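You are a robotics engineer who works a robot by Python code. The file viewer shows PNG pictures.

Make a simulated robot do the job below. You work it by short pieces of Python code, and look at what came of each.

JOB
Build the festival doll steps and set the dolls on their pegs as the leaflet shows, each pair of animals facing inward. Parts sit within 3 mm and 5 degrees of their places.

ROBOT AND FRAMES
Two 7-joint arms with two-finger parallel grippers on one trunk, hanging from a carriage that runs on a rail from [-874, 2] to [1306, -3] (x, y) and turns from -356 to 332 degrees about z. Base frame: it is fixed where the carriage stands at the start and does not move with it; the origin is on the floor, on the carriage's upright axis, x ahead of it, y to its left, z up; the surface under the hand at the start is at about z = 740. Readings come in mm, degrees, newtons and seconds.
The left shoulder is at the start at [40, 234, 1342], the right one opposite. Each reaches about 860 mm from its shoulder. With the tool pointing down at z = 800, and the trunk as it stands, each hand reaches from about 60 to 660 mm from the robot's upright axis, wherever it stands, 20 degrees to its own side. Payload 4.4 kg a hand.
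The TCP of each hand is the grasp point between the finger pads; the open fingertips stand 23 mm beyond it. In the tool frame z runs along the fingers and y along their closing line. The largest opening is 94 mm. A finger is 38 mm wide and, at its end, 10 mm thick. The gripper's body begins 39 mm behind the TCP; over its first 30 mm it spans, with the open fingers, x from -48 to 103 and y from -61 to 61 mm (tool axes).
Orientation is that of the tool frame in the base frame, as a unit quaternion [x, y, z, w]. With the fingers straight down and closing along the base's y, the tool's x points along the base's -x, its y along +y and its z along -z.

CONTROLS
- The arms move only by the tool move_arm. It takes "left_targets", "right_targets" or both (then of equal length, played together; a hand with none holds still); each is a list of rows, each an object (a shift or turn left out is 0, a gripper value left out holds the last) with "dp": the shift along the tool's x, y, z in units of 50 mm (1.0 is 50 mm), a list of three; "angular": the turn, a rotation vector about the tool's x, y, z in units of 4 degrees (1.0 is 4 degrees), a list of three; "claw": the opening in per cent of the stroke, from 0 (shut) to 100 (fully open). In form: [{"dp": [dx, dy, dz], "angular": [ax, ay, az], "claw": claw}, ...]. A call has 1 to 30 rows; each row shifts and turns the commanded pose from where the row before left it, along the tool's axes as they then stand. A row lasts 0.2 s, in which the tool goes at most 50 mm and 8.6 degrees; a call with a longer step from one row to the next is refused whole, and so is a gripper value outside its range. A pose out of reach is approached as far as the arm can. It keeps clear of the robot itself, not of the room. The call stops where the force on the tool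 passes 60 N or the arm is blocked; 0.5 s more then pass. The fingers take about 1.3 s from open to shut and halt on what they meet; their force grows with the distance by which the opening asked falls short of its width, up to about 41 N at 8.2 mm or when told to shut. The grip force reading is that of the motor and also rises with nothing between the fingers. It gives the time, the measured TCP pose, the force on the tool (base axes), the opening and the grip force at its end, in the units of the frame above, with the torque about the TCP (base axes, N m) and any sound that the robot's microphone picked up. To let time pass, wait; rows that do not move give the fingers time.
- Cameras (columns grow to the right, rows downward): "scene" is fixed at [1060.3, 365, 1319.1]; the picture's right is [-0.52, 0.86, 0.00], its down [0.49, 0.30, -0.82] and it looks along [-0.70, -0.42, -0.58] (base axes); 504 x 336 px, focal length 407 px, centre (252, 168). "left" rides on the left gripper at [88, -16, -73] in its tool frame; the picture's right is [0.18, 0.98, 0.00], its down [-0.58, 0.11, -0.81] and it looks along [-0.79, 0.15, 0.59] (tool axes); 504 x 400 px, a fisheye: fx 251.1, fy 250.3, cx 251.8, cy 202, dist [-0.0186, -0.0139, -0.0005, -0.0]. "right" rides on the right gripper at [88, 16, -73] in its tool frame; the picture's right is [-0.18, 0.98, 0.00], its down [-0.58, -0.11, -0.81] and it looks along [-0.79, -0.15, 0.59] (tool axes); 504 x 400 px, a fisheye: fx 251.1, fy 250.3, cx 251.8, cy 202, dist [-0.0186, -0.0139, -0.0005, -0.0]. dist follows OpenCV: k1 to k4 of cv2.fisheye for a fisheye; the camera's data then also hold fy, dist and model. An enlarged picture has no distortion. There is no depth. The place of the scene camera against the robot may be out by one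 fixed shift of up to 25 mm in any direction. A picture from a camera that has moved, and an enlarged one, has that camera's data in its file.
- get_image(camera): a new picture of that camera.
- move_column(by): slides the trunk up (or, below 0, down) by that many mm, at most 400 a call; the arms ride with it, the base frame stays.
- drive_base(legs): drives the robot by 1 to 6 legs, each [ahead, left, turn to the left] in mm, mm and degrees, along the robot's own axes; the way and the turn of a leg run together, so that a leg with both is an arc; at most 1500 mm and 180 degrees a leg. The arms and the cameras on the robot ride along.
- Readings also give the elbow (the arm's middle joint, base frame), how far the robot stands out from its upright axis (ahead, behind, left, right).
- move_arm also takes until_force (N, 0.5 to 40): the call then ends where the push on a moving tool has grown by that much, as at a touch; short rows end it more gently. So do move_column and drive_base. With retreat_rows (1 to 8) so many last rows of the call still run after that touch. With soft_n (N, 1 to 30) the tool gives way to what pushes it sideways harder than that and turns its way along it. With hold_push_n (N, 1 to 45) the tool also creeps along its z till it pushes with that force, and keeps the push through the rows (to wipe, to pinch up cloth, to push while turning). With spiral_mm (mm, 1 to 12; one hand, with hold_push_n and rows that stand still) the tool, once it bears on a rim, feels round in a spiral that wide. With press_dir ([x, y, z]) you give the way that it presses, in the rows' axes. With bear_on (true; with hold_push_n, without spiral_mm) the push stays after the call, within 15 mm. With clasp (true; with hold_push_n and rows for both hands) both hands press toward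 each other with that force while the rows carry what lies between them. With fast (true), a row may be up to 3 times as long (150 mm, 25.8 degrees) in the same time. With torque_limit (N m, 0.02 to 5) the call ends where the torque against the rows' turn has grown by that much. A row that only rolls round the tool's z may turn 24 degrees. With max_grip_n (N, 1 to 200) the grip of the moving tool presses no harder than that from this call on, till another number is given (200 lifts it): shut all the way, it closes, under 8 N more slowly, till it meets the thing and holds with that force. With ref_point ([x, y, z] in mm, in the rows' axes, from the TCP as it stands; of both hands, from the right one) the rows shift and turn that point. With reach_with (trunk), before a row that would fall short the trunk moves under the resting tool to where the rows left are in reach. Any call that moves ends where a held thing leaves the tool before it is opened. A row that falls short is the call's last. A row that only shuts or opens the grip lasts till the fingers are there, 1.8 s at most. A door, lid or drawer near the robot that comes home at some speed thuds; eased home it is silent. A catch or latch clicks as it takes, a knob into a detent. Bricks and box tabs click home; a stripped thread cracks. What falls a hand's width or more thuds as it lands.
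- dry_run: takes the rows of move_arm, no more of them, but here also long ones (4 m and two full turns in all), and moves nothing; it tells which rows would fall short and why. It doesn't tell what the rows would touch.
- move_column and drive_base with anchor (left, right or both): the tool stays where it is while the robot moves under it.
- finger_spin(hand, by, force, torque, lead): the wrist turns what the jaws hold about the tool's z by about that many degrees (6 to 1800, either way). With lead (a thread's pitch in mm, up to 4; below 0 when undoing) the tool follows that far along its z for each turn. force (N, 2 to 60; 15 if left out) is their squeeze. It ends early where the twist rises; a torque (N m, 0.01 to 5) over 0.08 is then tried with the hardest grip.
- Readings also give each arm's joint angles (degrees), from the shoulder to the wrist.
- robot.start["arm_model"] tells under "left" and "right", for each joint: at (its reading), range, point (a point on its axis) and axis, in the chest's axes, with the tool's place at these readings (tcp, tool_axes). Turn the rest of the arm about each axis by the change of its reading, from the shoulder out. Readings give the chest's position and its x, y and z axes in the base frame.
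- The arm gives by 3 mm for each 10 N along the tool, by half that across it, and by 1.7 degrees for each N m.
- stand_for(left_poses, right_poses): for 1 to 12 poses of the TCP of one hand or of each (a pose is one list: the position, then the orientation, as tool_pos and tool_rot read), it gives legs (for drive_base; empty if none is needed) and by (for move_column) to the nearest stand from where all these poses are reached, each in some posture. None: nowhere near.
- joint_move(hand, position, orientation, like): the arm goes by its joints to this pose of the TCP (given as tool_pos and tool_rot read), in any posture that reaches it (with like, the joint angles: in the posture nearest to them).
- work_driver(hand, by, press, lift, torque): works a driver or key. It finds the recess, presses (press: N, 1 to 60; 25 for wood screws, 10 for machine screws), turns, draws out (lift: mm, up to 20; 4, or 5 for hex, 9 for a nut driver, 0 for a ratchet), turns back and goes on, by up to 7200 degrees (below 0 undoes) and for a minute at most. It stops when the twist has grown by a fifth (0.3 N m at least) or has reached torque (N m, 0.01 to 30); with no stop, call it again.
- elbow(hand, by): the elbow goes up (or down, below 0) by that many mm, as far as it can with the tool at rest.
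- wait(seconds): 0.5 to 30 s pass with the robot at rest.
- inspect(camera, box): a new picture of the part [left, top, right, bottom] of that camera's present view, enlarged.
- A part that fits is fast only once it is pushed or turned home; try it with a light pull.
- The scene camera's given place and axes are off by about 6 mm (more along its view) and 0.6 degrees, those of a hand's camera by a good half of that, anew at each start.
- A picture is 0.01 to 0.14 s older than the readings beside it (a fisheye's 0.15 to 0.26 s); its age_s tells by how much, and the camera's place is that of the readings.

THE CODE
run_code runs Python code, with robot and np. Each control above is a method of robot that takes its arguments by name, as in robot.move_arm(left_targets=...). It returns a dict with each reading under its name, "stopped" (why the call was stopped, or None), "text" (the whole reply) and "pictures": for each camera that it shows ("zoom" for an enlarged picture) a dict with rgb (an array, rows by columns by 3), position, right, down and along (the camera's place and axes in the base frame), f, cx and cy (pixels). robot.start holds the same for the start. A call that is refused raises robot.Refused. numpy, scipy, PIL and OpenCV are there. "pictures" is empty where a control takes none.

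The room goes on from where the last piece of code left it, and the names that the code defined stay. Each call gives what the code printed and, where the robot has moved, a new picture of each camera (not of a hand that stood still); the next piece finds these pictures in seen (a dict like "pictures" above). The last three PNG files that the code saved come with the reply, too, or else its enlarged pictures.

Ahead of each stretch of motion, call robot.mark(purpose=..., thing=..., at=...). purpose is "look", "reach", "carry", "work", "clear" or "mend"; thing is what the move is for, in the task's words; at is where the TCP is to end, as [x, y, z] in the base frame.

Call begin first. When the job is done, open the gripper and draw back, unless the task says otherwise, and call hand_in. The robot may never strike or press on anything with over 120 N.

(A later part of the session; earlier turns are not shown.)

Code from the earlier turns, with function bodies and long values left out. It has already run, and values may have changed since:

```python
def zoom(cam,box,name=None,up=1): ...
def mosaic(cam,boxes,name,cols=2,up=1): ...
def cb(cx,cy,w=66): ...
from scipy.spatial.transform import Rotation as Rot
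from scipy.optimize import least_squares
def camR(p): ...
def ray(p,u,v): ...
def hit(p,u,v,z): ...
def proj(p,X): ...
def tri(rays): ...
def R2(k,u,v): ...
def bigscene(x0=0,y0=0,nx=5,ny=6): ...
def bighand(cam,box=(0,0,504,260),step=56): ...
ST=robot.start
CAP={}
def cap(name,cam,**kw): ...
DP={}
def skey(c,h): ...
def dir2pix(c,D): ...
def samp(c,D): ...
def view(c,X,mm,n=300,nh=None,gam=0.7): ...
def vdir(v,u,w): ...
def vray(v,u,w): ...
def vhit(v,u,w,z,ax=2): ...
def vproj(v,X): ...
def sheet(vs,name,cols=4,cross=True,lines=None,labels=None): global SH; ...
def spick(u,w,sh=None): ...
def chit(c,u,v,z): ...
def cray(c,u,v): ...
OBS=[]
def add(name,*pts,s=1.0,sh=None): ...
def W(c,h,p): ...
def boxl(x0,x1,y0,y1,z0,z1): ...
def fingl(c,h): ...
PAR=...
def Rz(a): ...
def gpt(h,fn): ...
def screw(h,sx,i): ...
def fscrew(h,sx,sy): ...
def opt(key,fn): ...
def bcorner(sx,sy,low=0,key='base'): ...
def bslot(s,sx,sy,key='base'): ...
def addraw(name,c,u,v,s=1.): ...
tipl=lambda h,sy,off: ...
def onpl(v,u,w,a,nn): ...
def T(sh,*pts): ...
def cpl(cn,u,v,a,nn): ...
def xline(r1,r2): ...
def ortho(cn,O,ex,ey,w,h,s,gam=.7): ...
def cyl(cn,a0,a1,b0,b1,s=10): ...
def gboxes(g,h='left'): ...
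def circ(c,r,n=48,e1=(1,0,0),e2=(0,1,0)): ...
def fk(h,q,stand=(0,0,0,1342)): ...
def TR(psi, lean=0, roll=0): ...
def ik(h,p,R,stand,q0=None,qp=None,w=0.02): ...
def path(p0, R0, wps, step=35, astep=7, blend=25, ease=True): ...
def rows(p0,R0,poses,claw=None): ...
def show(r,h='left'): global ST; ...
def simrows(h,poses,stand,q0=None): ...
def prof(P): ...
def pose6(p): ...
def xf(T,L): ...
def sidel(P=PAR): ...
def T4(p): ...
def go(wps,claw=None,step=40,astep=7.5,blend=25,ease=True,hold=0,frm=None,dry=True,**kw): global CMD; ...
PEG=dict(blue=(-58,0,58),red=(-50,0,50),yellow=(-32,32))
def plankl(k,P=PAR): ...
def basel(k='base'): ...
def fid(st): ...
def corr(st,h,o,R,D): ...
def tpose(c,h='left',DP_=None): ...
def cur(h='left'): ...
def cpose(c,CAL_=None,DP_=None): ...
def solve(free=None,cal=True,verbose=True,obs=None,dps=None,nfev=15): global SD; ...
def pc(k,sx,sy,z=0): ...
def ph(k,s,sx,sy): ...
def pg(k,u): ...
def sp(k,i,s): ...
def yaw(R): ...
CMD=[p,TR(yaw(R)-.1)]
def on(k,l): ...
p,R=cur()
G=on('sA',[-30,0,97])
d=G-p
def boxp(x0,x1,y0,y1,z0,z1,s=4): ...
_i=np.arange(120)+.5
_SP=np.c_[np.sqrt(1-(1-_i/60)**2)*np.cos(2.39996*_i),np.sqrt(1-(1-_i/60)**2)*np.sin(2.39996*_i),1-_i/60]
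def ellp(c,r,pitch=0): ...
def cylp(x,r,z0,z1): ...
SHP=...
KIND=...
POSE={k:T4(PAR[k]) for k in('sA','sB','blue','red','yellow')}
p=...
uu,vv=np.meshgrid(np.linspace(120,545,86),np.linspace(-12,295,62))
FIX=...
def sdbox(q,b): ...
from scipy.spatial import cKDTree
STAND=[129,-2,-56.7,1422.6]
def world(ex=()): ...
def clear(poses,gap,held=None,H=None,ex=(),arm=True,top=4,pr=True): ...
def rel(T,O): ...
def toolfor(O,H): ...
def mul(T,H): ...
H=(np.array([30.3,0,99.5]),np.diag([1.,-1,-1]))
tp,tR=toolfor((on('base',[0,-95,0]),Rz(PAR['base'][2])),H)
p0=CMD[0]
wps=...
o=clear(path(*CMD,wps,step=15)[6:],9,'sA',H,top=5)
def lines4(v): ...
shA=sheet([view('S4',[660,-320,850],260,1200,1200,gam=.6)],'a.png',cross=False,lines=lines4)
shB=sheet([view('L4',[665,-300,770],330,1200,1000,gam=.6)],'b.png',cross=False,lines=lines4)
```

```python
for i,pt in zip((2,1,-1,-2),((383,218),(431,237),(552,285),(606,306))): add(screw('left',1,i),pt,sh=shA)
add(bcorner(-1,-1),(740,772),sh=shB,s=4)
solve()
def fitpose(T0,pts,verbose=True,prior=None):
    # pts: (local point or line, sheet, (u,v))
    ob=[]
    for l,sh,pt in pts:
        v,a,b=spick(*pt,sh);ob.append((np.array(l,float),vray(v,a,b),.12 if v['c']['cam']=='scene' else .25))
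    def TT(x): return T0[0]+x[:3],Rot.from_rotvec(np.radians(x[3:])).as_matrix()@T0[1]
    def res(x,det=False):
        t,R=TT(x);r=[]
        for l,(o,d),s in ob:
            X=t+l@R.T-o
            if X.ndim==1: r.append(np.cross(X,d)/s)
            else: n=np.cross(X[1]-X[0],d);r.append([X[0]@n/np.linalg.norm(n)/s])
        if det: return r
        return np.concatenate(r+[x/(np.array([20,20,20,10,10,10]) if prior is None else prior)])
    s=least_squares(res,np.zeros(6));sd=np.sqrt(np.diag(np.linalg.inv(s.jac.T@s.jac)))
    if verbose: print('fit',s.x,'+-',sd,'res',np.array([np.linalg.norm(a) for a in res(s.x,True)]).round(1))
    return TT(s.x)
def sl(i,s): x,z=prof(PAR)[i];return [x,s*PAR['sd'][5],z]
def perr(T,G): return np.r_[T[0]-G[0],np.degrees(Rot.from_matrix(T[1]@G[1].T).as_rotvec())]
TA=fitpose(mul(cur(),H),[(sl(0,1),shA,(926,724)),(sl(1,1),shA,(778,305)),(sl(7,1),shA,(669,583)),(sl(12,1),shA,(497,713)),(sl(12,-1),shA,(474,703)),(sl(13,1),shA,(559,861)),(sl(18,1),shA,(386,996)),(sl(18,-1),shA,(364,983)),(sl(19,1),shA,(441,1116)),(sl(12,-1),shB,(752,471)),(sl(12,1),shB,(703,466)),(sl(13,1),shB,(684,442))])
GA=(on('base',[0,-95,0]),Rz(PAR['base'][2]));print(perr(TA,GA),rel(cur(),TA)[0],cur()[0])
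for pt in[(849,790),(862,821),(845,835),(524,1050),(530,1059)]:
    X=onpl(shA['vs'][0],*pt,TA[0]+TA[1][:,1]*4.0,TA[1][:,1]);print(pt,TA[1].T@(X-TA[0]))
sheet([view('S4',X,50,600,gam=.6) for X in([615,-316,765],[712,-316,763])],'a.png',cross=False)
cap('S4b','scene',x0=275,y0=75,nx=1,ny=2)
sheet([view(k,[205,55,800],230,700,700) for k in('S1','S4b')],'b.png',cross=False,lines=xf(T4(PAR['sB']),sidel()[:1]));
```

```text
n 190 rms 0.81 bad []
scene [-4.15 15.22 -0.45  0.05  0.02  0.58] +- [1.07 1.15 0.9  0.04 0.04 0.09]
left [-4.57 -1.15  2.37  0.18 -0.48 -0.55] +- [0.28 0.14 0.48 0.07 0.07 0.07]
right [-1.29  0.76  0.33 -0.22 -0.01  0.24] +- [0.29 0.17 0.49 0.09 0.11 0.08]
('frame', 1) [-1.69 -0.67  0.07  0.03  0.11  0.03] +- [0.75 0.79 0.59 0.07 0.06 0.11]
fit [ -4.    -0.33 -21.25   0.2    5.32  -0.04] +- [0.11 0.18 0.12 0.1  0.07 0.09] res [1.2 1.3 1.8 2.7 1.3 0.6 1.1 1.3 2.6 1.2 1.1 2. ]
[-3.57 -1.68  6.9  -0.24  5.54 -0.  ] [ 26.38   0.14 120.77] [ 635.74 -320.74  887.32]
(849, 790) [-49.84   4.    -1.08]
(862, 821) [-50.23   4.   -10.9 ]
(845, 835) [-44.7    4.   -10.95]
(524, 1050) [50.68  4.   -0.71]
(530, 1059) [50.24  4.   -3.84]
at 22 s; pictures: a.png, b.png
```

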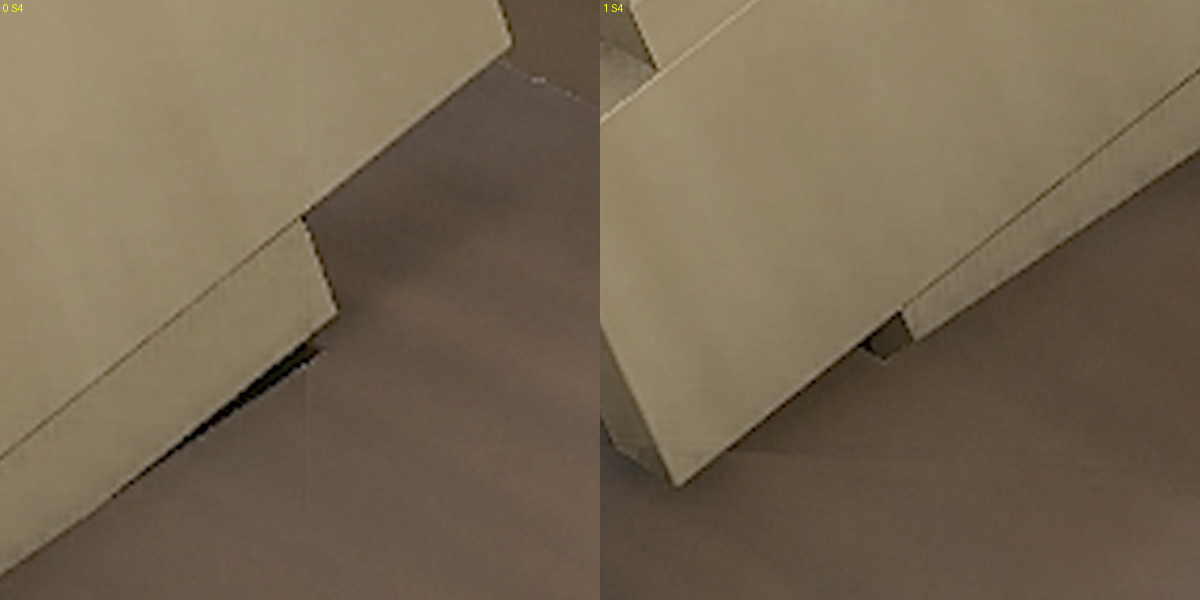

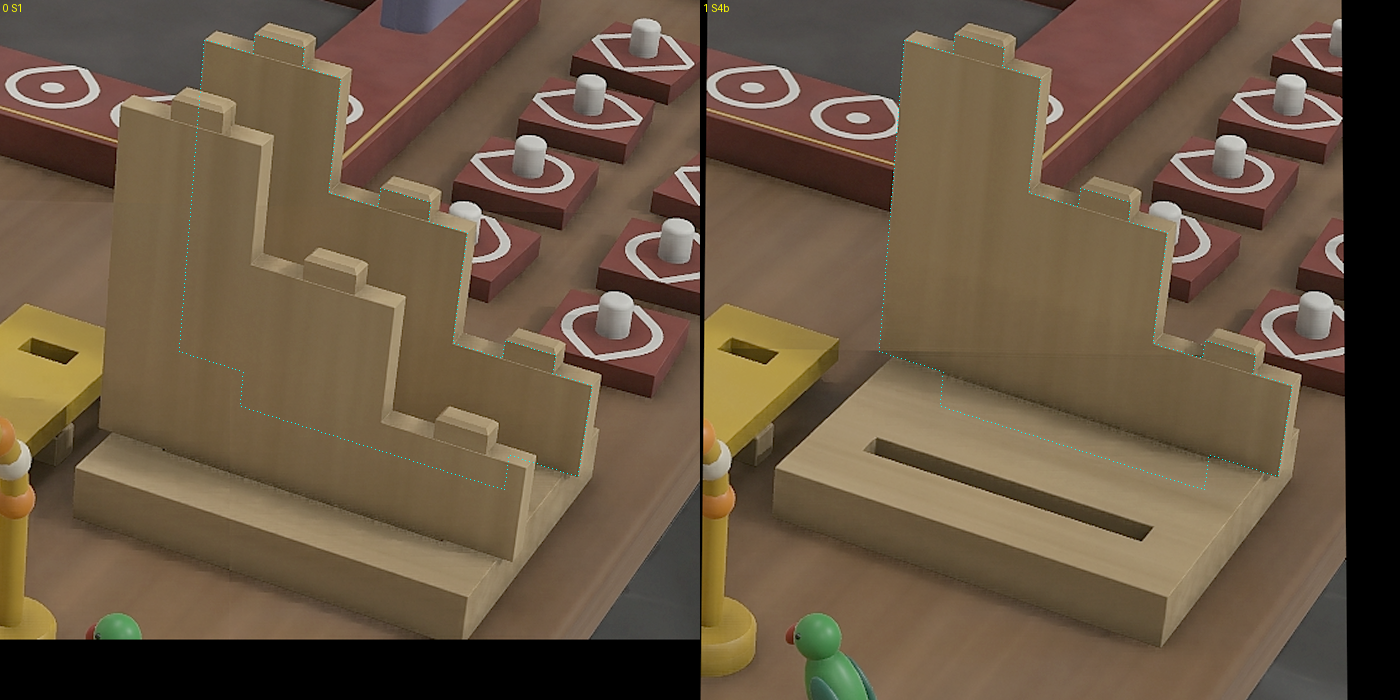

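```python
cap('L4b','left',box=(20,20,188,188))
P_=lambda f:f(PAR,None,DP)
shC=sheet([view('L4b',P_(bslot(1,-1,0)),30,400,gam=.55),view('L4b',PAR['tip'],30,400),view('L4b',P_(bcorner(-1,1)),30,400,gam=.55),view('L4',P_(bslot(-1,-1,1)),30,400,gam=.55),view('L4',P_(bcorner(-1,-1)),30,400,gam=.5),view('L4',P_(bslot(-1,0.3,1)),30,400,gam=.55)],'a.png',cols=3,lines=basel())
```

```text
at 22 s; pictures: a.png
```

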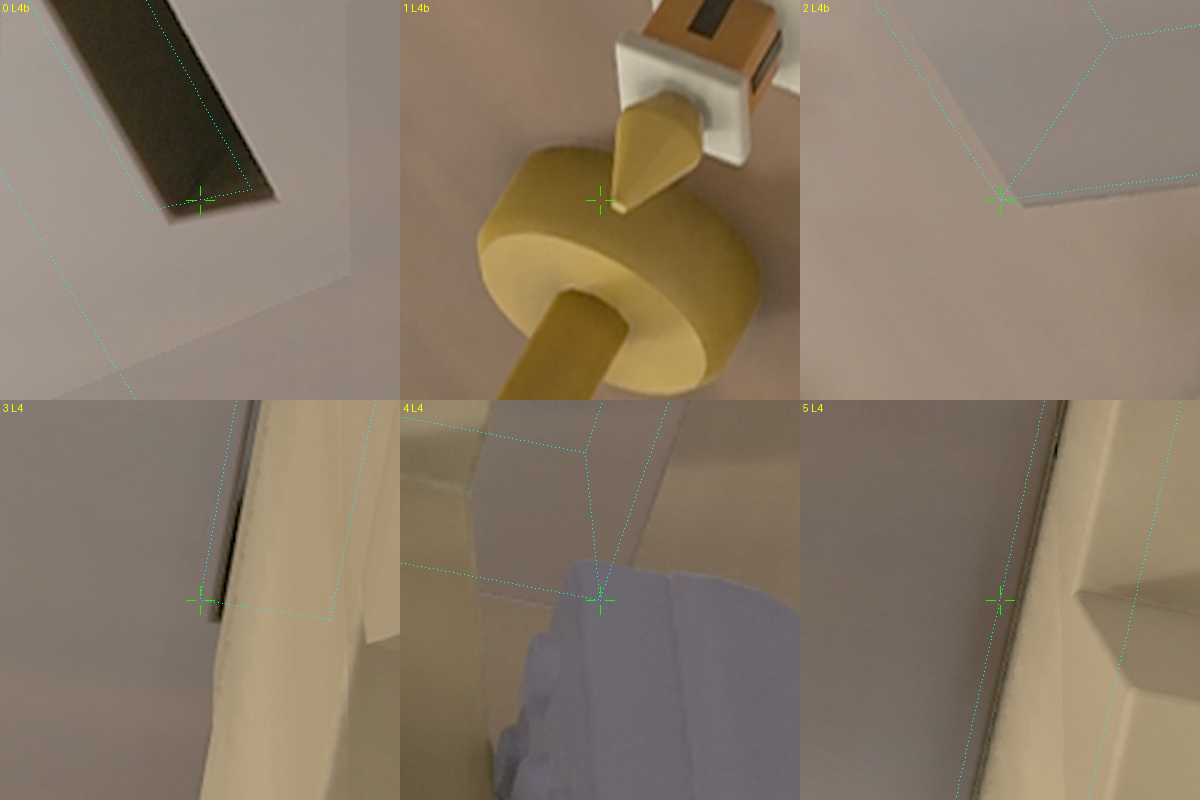

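```python
OBS.pop()
def bline(a,b): 
    f=lambda P,c,D:np.array([a(P,c,D),b(P,c,D)]);f.nm='line';return f
add(bslot(1,-1,1),(169,225),sh=shC);add(bslot(1,-1,-1),(281,201),sh=shC);add('tip',(618,207),sh=shC);add(bcorner(-1,1),(1021,209),sh=shC);add(bslot(-1,-1,1),(208,622),sh=shC)
add(bline(bslot(-1,-1,1),bslot(-1,1,1)),(1011,600),sh=shC);add(bline(bcorner(-1,-1),bcorner(1,-1)),(662,484),sh=shC)
solve()
TA=fitpose(TA,[(sl(0,1),shA,(926,724)),(sl(1,1),shA,(778,305)),(sl(7,1),shA,(669,583)),(sl(12,1),shA,(497,713)),(sl(12,-1),shA,(474,703)),(sl(13,1),shA,(559,861)),(sl(18,1),shA,(386,996)),(sl(18,-1),shA,(364,983)),(sl(19,1),shA,(441,1116)),(sl(12,-1),shB,(752,471)),(sl(12,1),shB,(703,466)),(sl(13,1),shB,(684,442))])
GA=(on('base',[0,-95,0]),Rz(PAR['base'][2]));print(perr(TA,GA),rel(cur(),TA)[0],perr(cur(),CMD))
```

```text
n 196 rms 0.87 bad []
scene [-4.31 15.06 -0.77  0.05  0.03  0.58] +- [1.04 1.14 0.89 0.03 0.04 0.09]
left [-4.49 -1.07  2.34  0.26 -0.56 -0.56] +- [0.28 0.14 0.47 0.06 0.07 0.06]
right [-1.26  0.79  0.37 -0.21 -0.03  0.25] +- [0.28 0.17 0.48 0.09 0.11 0.08]
('frame', 1) [-1.65 -0.69  0.13  0.04  0.01  0.08] +- [0.74 0.75 0.58 0.06 0.06 0.1 ]
fit [ 0.32  0.79  0.59 -0.06  0.    0.04] +- [0.11 0.18 0.11 0.1  0.07 0.09] res [1.  2.5 1.5 2.8 1.3 0.1 1.6 0.8 1.4 2.  1.8 1.1]
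[-2.95 -0.7   7.59 -0.29  5.54  0.04] [ 25.8    0.02 120.36] [ 1.3  -0.13  1.34 -0.36 -0.02  0.05]
at 22 s; pictures: none, as the robot has not moved
```

```python
def off(G,dz=0,dx=0,dy=0,rx=0,ry=0,rz=0): return G[0]+[dx,dy,dz],Rot.from_rotvec(np.radians([rx,ry,rz])).as_matrix()@G[1]
Hc=rel(CMD,TA);Hm=rel(cur(),TA)
robot.mark(purpose='mend',thing='first side, levelled over its slot',at=toolfor(GA,Hc)[0].round().tolist())
T1=off(GA,10,.3,0,0,3)
go([toolfor(T1,Hc)],step=4,astep=1.5,hold=2)
cap('S5','scene',x0=10,y0=96,nx=2,ny=3)
shA=sheet([view('S5',[660,-320,820],190,1000,1000,gam=.6)],'a.png',cross=False,lines=basel()+xf(T1,sidel()[1:]))
```

```text
stopped: None | t 23.0
  tool_pos [634.9, -319.0, 887.9];  tool_rot [1.0, 0.003, 0.02, 0.0];  wrist_force [-0.6, -1.5, 0.7];  ft_torque [-0.06, -0.01, -0.06];  finger_gap 8.3;  finger_force 40.7;  joint angles [57.2, 30.9, -97.6, 65.7, 68.9, -57.3, -79.1];  elbow [642.6, -48.5, 1235.7];  chest position [131.7, -0.2, 1423.0];
  * left_mean force [0.37, -0.65, 0.01]
  * right_mean force [0.3, 0.24, -0.17]
  * left joints allow a turn about the tool's z of [90.0, -310.0]
  * stops so far 1
  rows 6 err [0.75 0.66 0.69] [-0.25  0.26  0.13]
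at 23 s; pictures: scene, a.png
```

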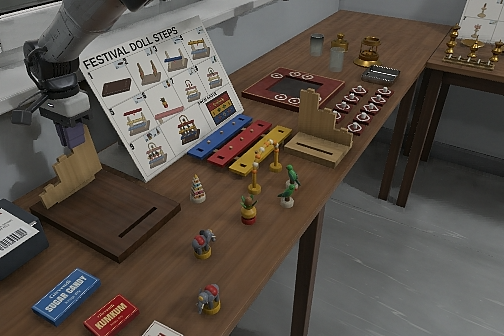

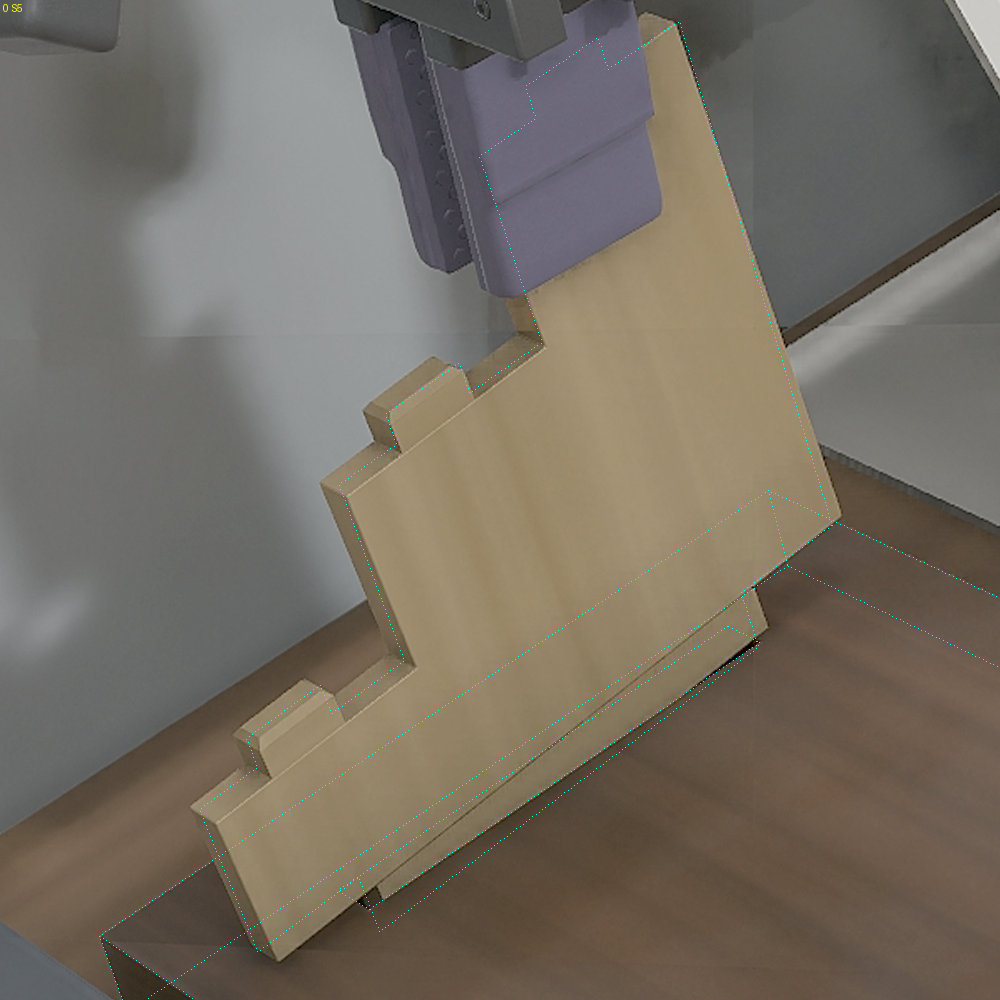

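```python
TA5=fitpose(TA,[(sl(0,1),shA,(842,516)),(sl(1,1),shA,(677,22)),(sl(7,1),shA,(546,346)),(sl(12,1),shA,(347,496)),(sl(12,-1),shA,(320,484)),(sl(13,1),shA,(417,665)),(sl(18,1),shA,(217,823)),(sl(18,-1),shA,(191,807)),(sl(19,1),shA,(279,962))],prior=np.array([10,.3,10,.2,10,.2]))
print(perr(TA,GA),perr(TA5,GA))
for T_,c in((TA,'S4'),(TA5,'S5')):
    print([ (T_[0]+T_[1]@l-GA[0]).round(1) for l in([75,0,0],[-50,0,-11],[-36,0,110])], rel(tpose(CAP[c]),(T_[0]+T_[1]@[-36,0,110],T_[1]))[0])
sheet([view(k,X,50,500,gam=.6) for k in('S4','S5') for X in([615,-316,765],[712,-316,763],[615,-316,880])],'a.png',cross=False,cols=3);
```

```text
fit [-0.18  0.31  0.19  0.14 -0.67  0.14] +- [0.16 0.25 0.2  0.1  0.06 0.08] res [1.4 2.  1.8 0.8 2.6 4.1 0.7 1.  1.8]
[-2.95 -0.7   7.59 -0.29  5.54  0.04] [-3.13 -0.39  7.78 -0.16  4.87  0.19]
[array([71.7, -0.2,  0.3]), array([-53.8,  -1.1,   1.5]), array([-28.2,  -0.4, 120.6])] [0.63 0.22 7.39]
[array([71.6,  0.3,  1.4]), array([-53.9,  -0.9,   1.1]), array([-29.7,  -0.4, 120.4])] [1.37 1.22 8.  ]
at 23 s; pictures: a.png
```

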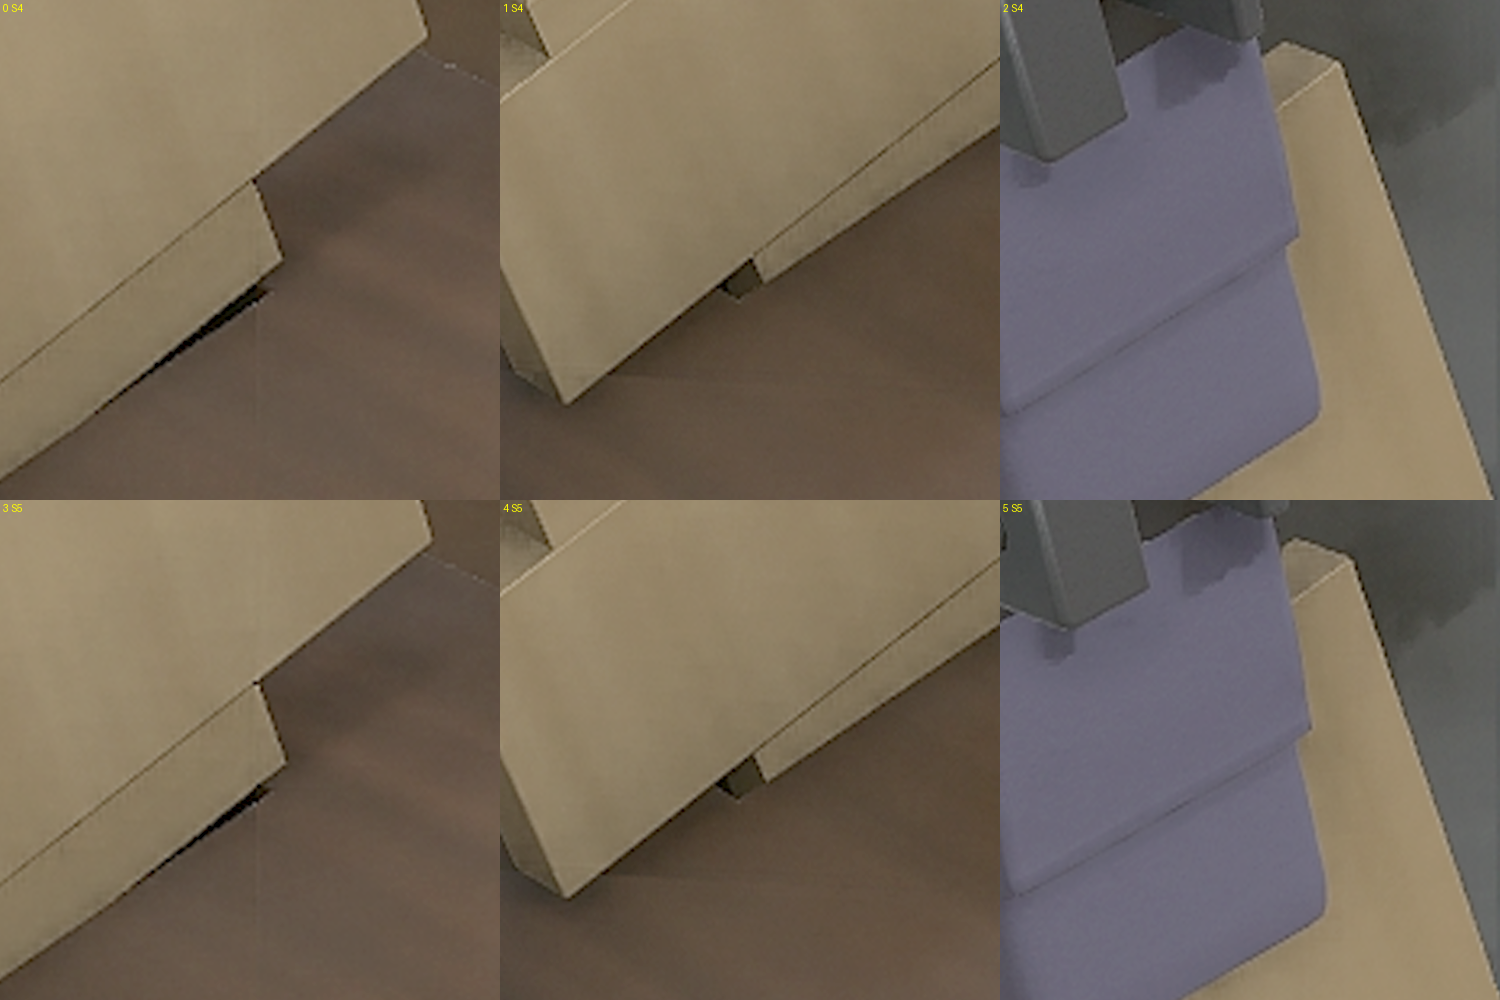

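```python
go([(CMD[0]+[1,0,2.5],CMD[1]),(CMD[0]+[6.5,0,2.5],CMD[1])],step=2,blend=1,ease=False,hold=3,until_force=2.5)
cap('S6','scene',x0=10,y0=96,nx=2,ny=3)
shA=sheet([view('S6',[660,-320,820],190,1000,1000,gam=.6)],'a.png',cross=False,lines=basel()+xf(TA5,sidel()[1:]))
sheet([view(k,X,50,500,gam=.6) for k in('S6',) for X in([615,-316,765],[712,-316,763],[621.5,-316,882.5])],'b.png',cross=False,cols=3);
```

```text
stopped: stopped in row 5 (left hand): the force on the tool changed by as much as was asked; the commanded pose now lies on the row's line, as far along as the tool got | t 24.6
  tool_pos [640.2, -320.2, 889.8];  tool_rot [1.0, 0.002, 0.019, -0.002];  wrist_force [0.2, 0.0, 0.1];  ft_torque [-0.04, 0.02, 0.0];  finger_gap 8.3;  finger_force 41.7;  joint angles [57.2, 30.7, -97.3, 64.7, 69.6, -57.6, -80.3];  elbow [640.3, -52.0, 1235.5];  chest position [131.7, 0.0, 1423.0];
  * left joints allow a turn about the tool's z of [90.0, -310.0]
  * stops so far 1
  * stopped in row 5 (left hand) the force on the tool changed by as much as was asked; the commanded pose now lies on the row's line, as far along as the tool got
  rows 7 err [-0.45 -0.54  0.09] [-0.01  0.38  0.02]
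at 25 s; pictures: scene, left, a.png, b.png
```

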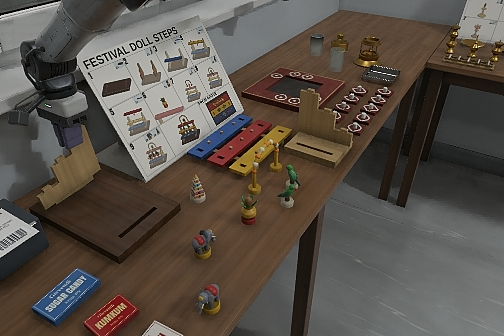

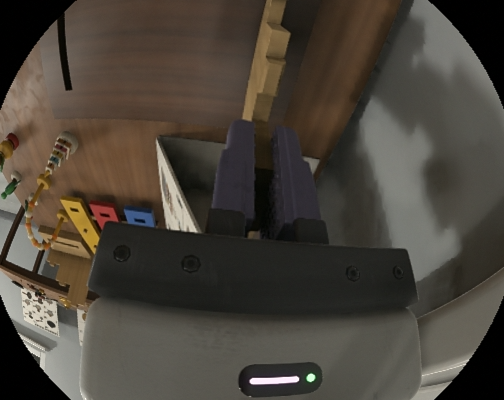

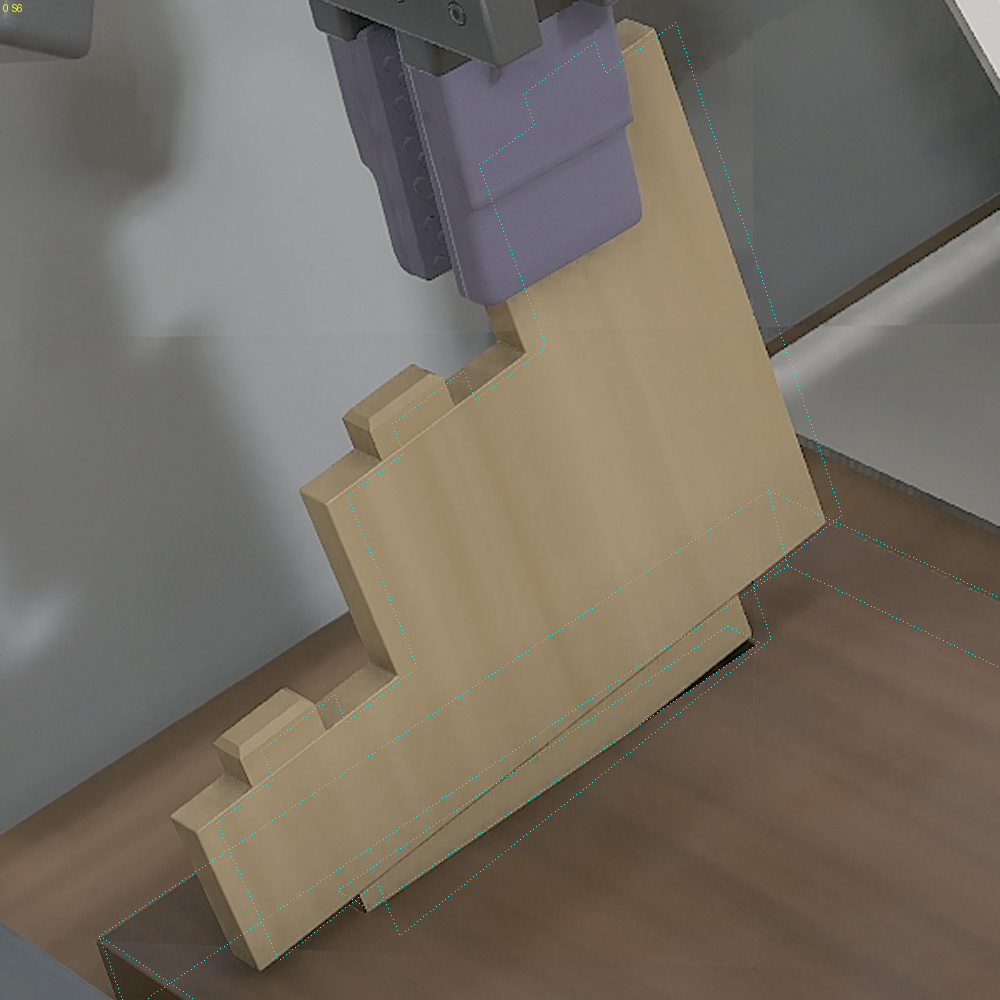

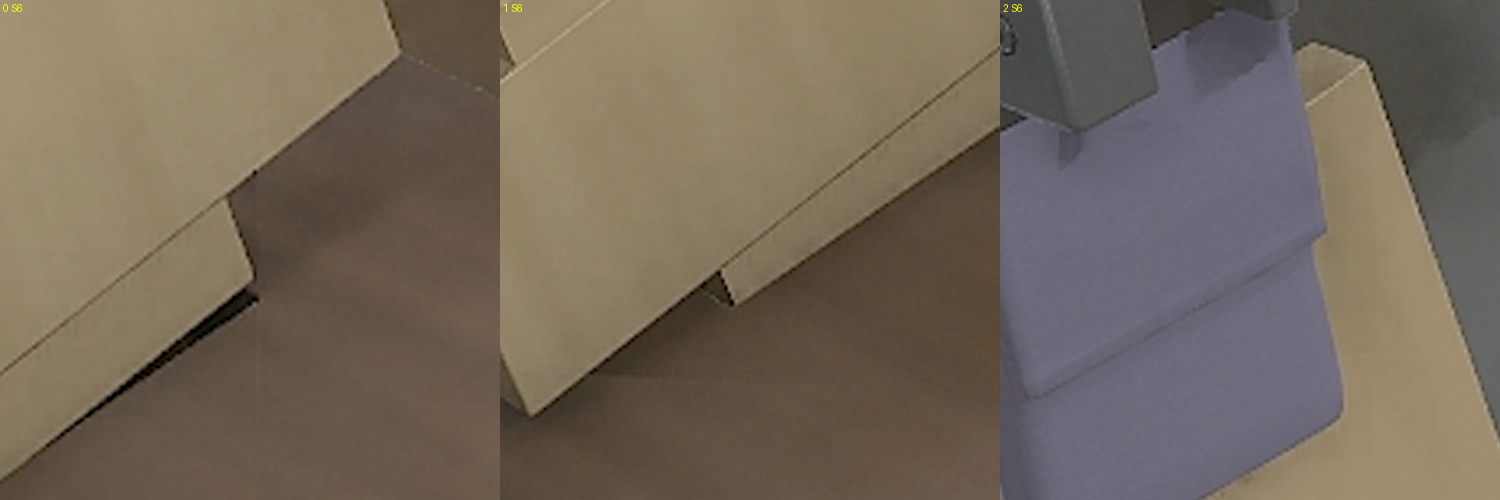

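```python
TA6=fitpose(TA5,[(sl(0,1),shA,(826,523)),(sl(1,1),shA,(655,28)),(sl(7,1),shA,(527,353)),(sl(12,1),shA,(327,503)),(sl(12,-1),shA,(300,491)),(sl(13,1),shA,(398,673)),(sl(18,1),shA,(198,832)),(sl(18,-1),shA,(172,817)),(sl(19,1),shA,(261,971))],prior=np.array([10,.1,10,.1,10,.1]))
print(perr(TA6,GA))
cap('S6b','scene',x0=20,y0=152,nx=2,ny=2)
def basesheet(c,k='base',name='a.png'):
    fs=[bcorner(-1,1,key=k),bcorner(1,1,key=k),bcorner(1,-1,key=k),bslot(1,-1,1,key=k),bslot(1,1,1,key=k)]
    return sheet([view(cc,P_(f),24,240,gam=.5) for cc in c for f in fs],name,cols=5)
shC=basesheet(['S0','S6b'])
```

```text
fit [4.2  0.03 0.8  0.23 0.11 0.05] +- [0.09 0.1  0.1  0.07 0.06 0.07] res [2.7 0.6 1.3 1.8 1.2 4.3 0.8 2.3 1.5]
[ 1.08 -0.36  8.58  0.06  4.98  0.25]
at 25 s; pictures: a.png
```

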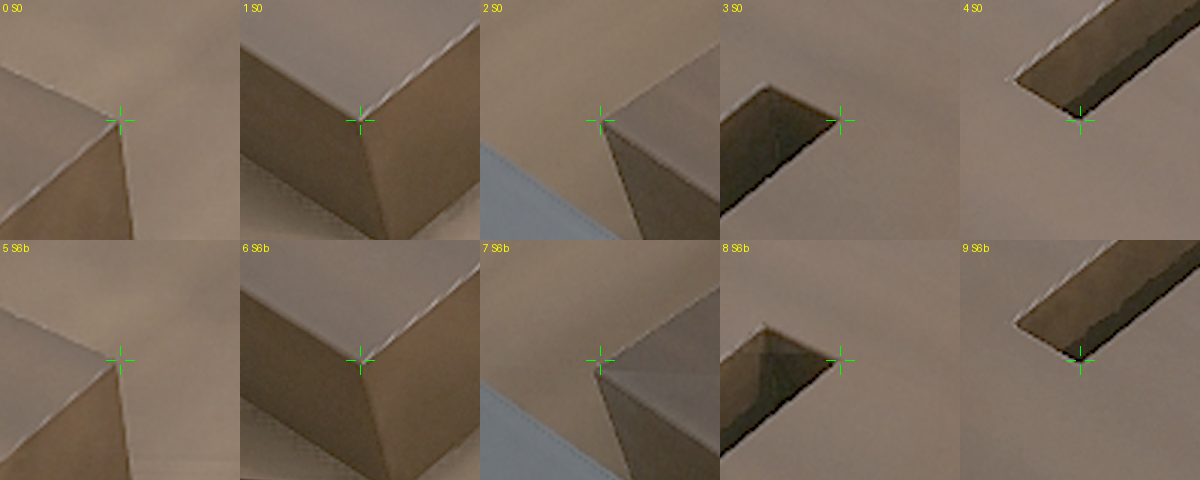

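```python
bp=PAR['base']
BL=[[-bp[4],bp[5],0],[bp[4],bp[5],0],[bp[4],-bp[5],0],[-bp[8],bp[6]+bp[7],0],[bp[8],bp[6]+bp[7],0]]
FLAT=np.array([20,20,.001,.001,.001,10])
BASE=fitpose(T4(bp),[(l,shC,pt) for l,pt in zip(BL,[(117,360),(362,363),(594,370),(837,360),(1080,363)])],prior=FLAT)
def onb(l,a=0): return BASE[0]+BASE[1]@np.array(l,float),BASE[1]@Rz(a)
GA=onb([0,-95,0]);print(perr(TA6,GA))
Hc=rel(CMD,TA6)
robot.mark(purpose='carry',thing='first side into the far slot of the base',at=toolfor(GA,Hc)[0].round().tolist())
go([toolfor(off(GA,5.5,.1,-.2,0,2.5),Hc),toolfor(off(GA,2,0,-.2),Hc),toolfor(off(GA,-1.5,0,-.2),Hc)],step=3,astep=1,blend=2,ease=False,hold=2,until_force=7)
cap('S7','scene',x0=10,y0=96,nx=2,ny=3)
shA=sheet([view('S7',[660,-320,820],190,1000,1000,gam=.6)],'a.png',cross=False,lines=xf(GA,sidel()[1:]))
```

```text
fit [ 0.72  0.13 -0.    0.    0.    0.25] +- [0.07 0.07 0.   0.   0.   0.03] res [0.1 0.4 1.7 1.  0.3]
[-0.06 -0.49  8.58  0.05  4.98 -0.01]
stopped: None | t 26.5
  tool_pos [630.7, -319.9, 877.5];  tool_rot [0.998, 0.004, 0.063, -0.004];  wrist_force [-2.5, 0.9, 2.0];  ft_torque [0.04, -0.06, 0.03];  finger_gap 8.3;  finger_force 41.0;  joint angles [56.8, 29.0, -99.5, 65.4, 62.8, -57.9, -73.3];  elbow [633.4, -59.5, 1228.8];  chest position [131.4, -1.0, 1422.0];
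  * left_mean force [-2.52, 0.3, 2.29]
  * right_mean force [0.21, 0.17, 0.05]
  * left joints allow a turn about the tool's z of [100.0, -300.0]
  * stops so far 1
  rows 9 err [ 0.9  -0.1   0.59] [ 0.29 -0.07  0.23]
at 27 s; pictures: scene, left, a.png
```

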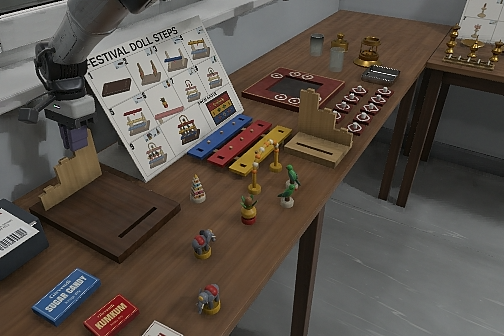

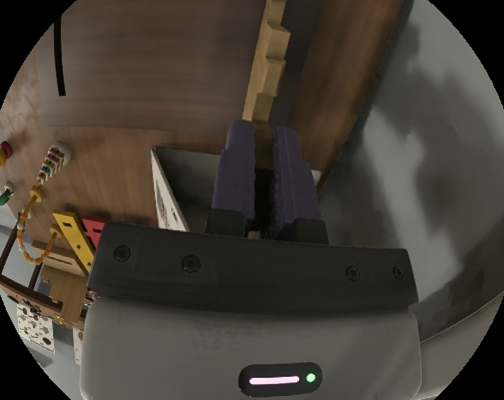

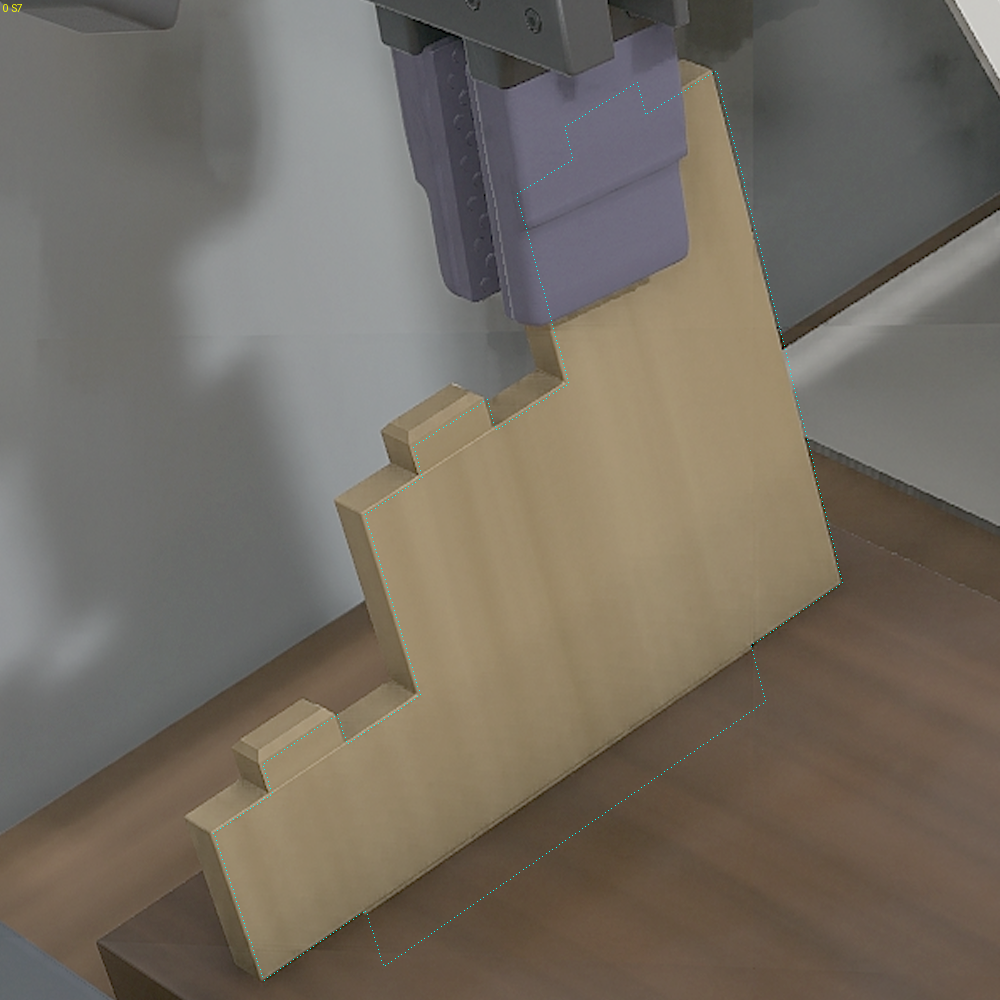

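```python
robot.mark(purpose='work',thing='press the first side home',at=(CMD[0]+[0,0,-1]).round().tolist())
go([(CMD[0]+[-.5,0,-3],CMD[1])],step=2,ease=False,hold=3)
cap('S8','scene',x0=10,y0=96,nx=2,ny=3)
sheet([view(k,X,50,500,gam=.6) for k in('S7','S8') for X in([605,-316,765],[725,-316,763],[605,-316,870])],'b.png',cross=False,cols=3);
```

```text
stopped: None | t 27.6
  tool_pos [630.6, -319.9, 877.4];  tool_rot [0.998, 0.004, 0.063, -0.004];  wrist_force [-1.6, 1.1, 7.7];  ft_torque [0.06, -0.05, 0.03];  finger_gap 8.3;  finger_force 41.1;  joint angles [56.7, 29.0, -99.5, 65.5, 62.6, -57.9, -73.2];  elbow [633.4, -59.5, 1228.8];  chest position [131.7, -1.1, 1421.9];
  * left_mean force [-1.89, 0.63, 7.31]
  * right_mean force [0.02, 0.18, -0.13]
  * left joints allow a turn about the tool's z of [100.0, -300.0]
  * stops so far 1
  rows 5 err [ 1.3  -0.1   3.49] [ 0.29 -0.07  0.23]
at 28 s; pictures: scene, b.png
```

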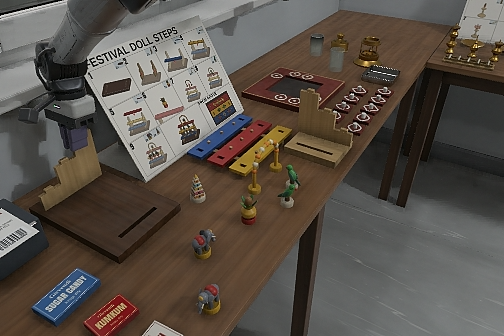

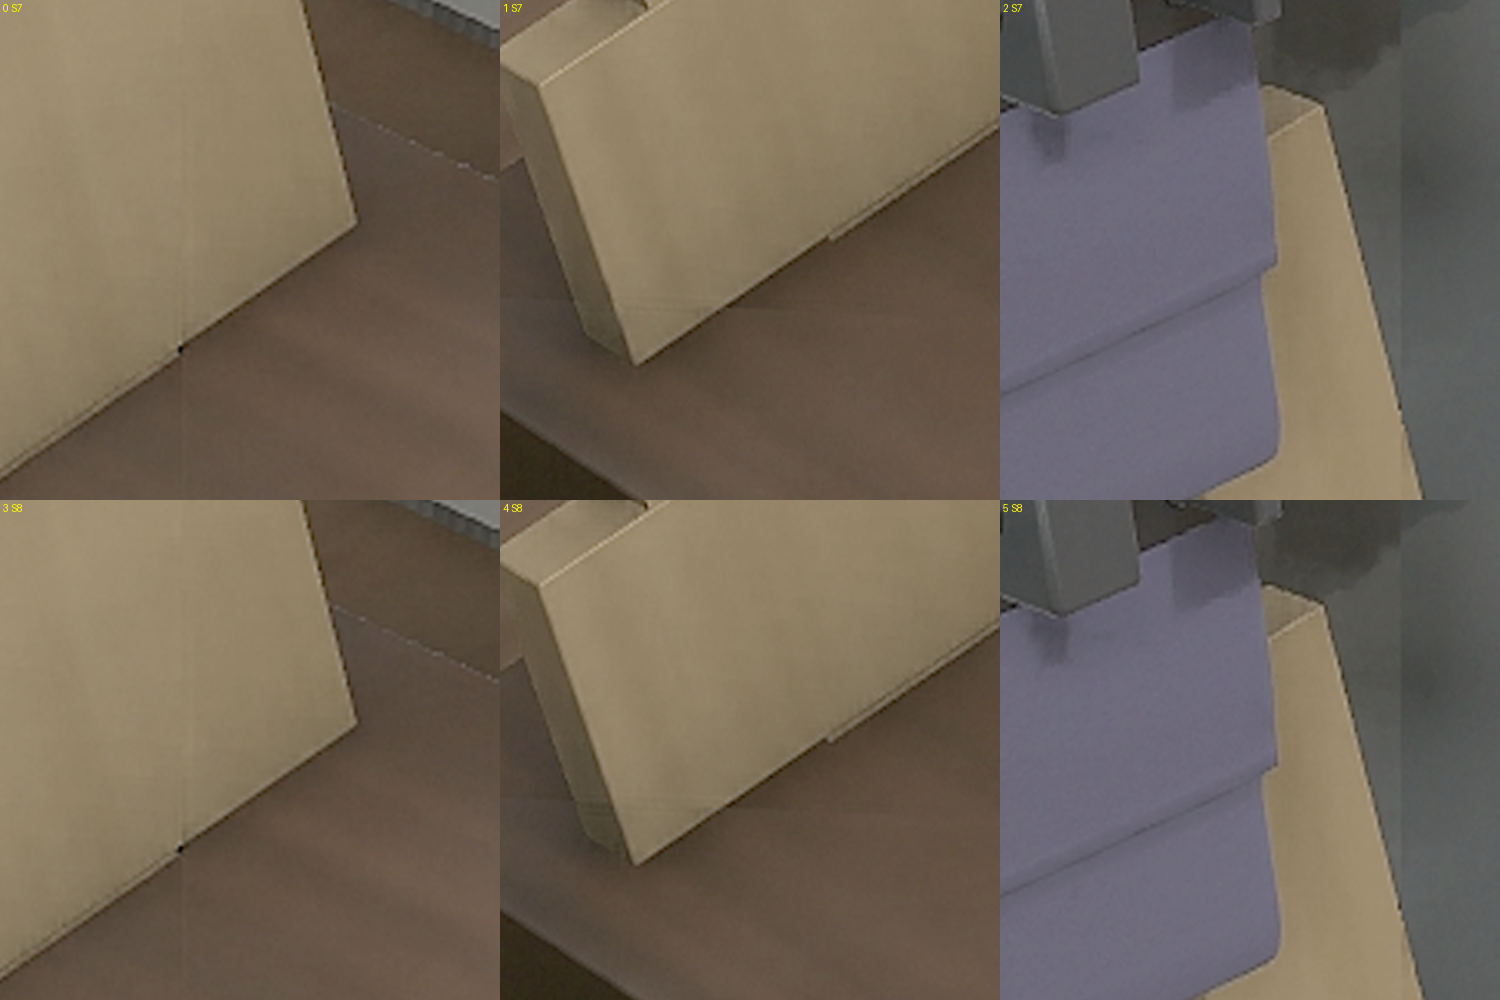

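```python
POSE['sA']=GA
G=on('sB',[-14,0,94]);p0=CMD[0]+[.5,0,3.5]
wps=[(p0+[-3,0,65],CMD[1]),([600,-200,965],TR(10)),([330,-70,975],TR(65)),(G+[0,0,105],TR(90)),(G,TR(90))]
clear(path(p0,CMD[1],wps,step=15),38,top=6)
robot.mark(purpose='clear',thing='first side',at=(p0+[-3,0,65]).round().tolist())
go([(p0,CMD[1])],claw=40,hold=2)
robot.mark(purpose='reach',thing='second side of the steps',at=G.round().tolist())
go(wps,step=42)
cap('L9','left',box=(168,0,448,224))
L=xf(T4(PAR['sB']),sidel())+sum([xf(T4(PAR[k]),plankl(k)) for k in PEG],[])
shA=sheet([view('L9',W('L9','left',[5,0,10]),150,1100,900)],'a.png',cross=False,lines=L)
```

```text
clear [(('rail', 'sB'), (3.9, 53)), (('bbox', 'sB'), (8.9, 53)), (('fing', 'sA'), (14.1, 2)), (('fing', 'sB'), (14.3, 53)), (('body', 'sill'), (22.3, 0)), (('rail', 'sill'), (23.5, 1))] ('q', array([   4.,   26., -104.,  112.,   -2.,  -85.,   69.]))
stopped: None | t 28.4
  tool_pos [629.3, -320.0, 877.4];  tool_rot [0.998, 0.004, 0.063, -0.004];  wrist_force [0.8, -0.6, 0.1];  ft_torque [0.01, 0.02, -0.04];  finger_gap 37.5;  finger_force 0.1;  joint angles [56.7, 29.2, -99.5, 65.8, 62.5, -57.9, -73.1];  elbow [636.5, -55.4, 1227.7];  chest position [131.6, -1.0, 1421.8];
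  * left_mean force [0.43, -0.06, 0.46]
  * right_mean force [0.12, 0.04, -0.35]
  * left joints allow a turn about the tool's z of [100.0, -300.0]
  * stops so far 1
  rows 3 err [-0.5  -0.2  -0.01] [ 0.29 -0.07  0.23]
stopped: None | t 32.9
  tool_pos [169.0, 40.4, 852.6];  tool_rot [0.708, 0.707, -0.001, 0.002];  wrist_force [-0.5, 0.1, -0.2];  ft_torque [0.0, 0.02, -0.01];  finger_gap 37.5;  finger_force 0.1;  joint angles [4.5, 25.4, -104.2, 111.3, -1.8, -85.5, 69.8];  elbow [471.9, 150.4, 1071.2];  chest position [131.6, -1.0, 1421.6];
  * left joints allow a turn about the tool's z of [280.0, -180.0]
  * stops so far 1
  rows 21 err [-2.27 -1.04 -0.83] [-0.2  -0.07  0.  ]
at 33 s; pictures: scene, left, a.png
```

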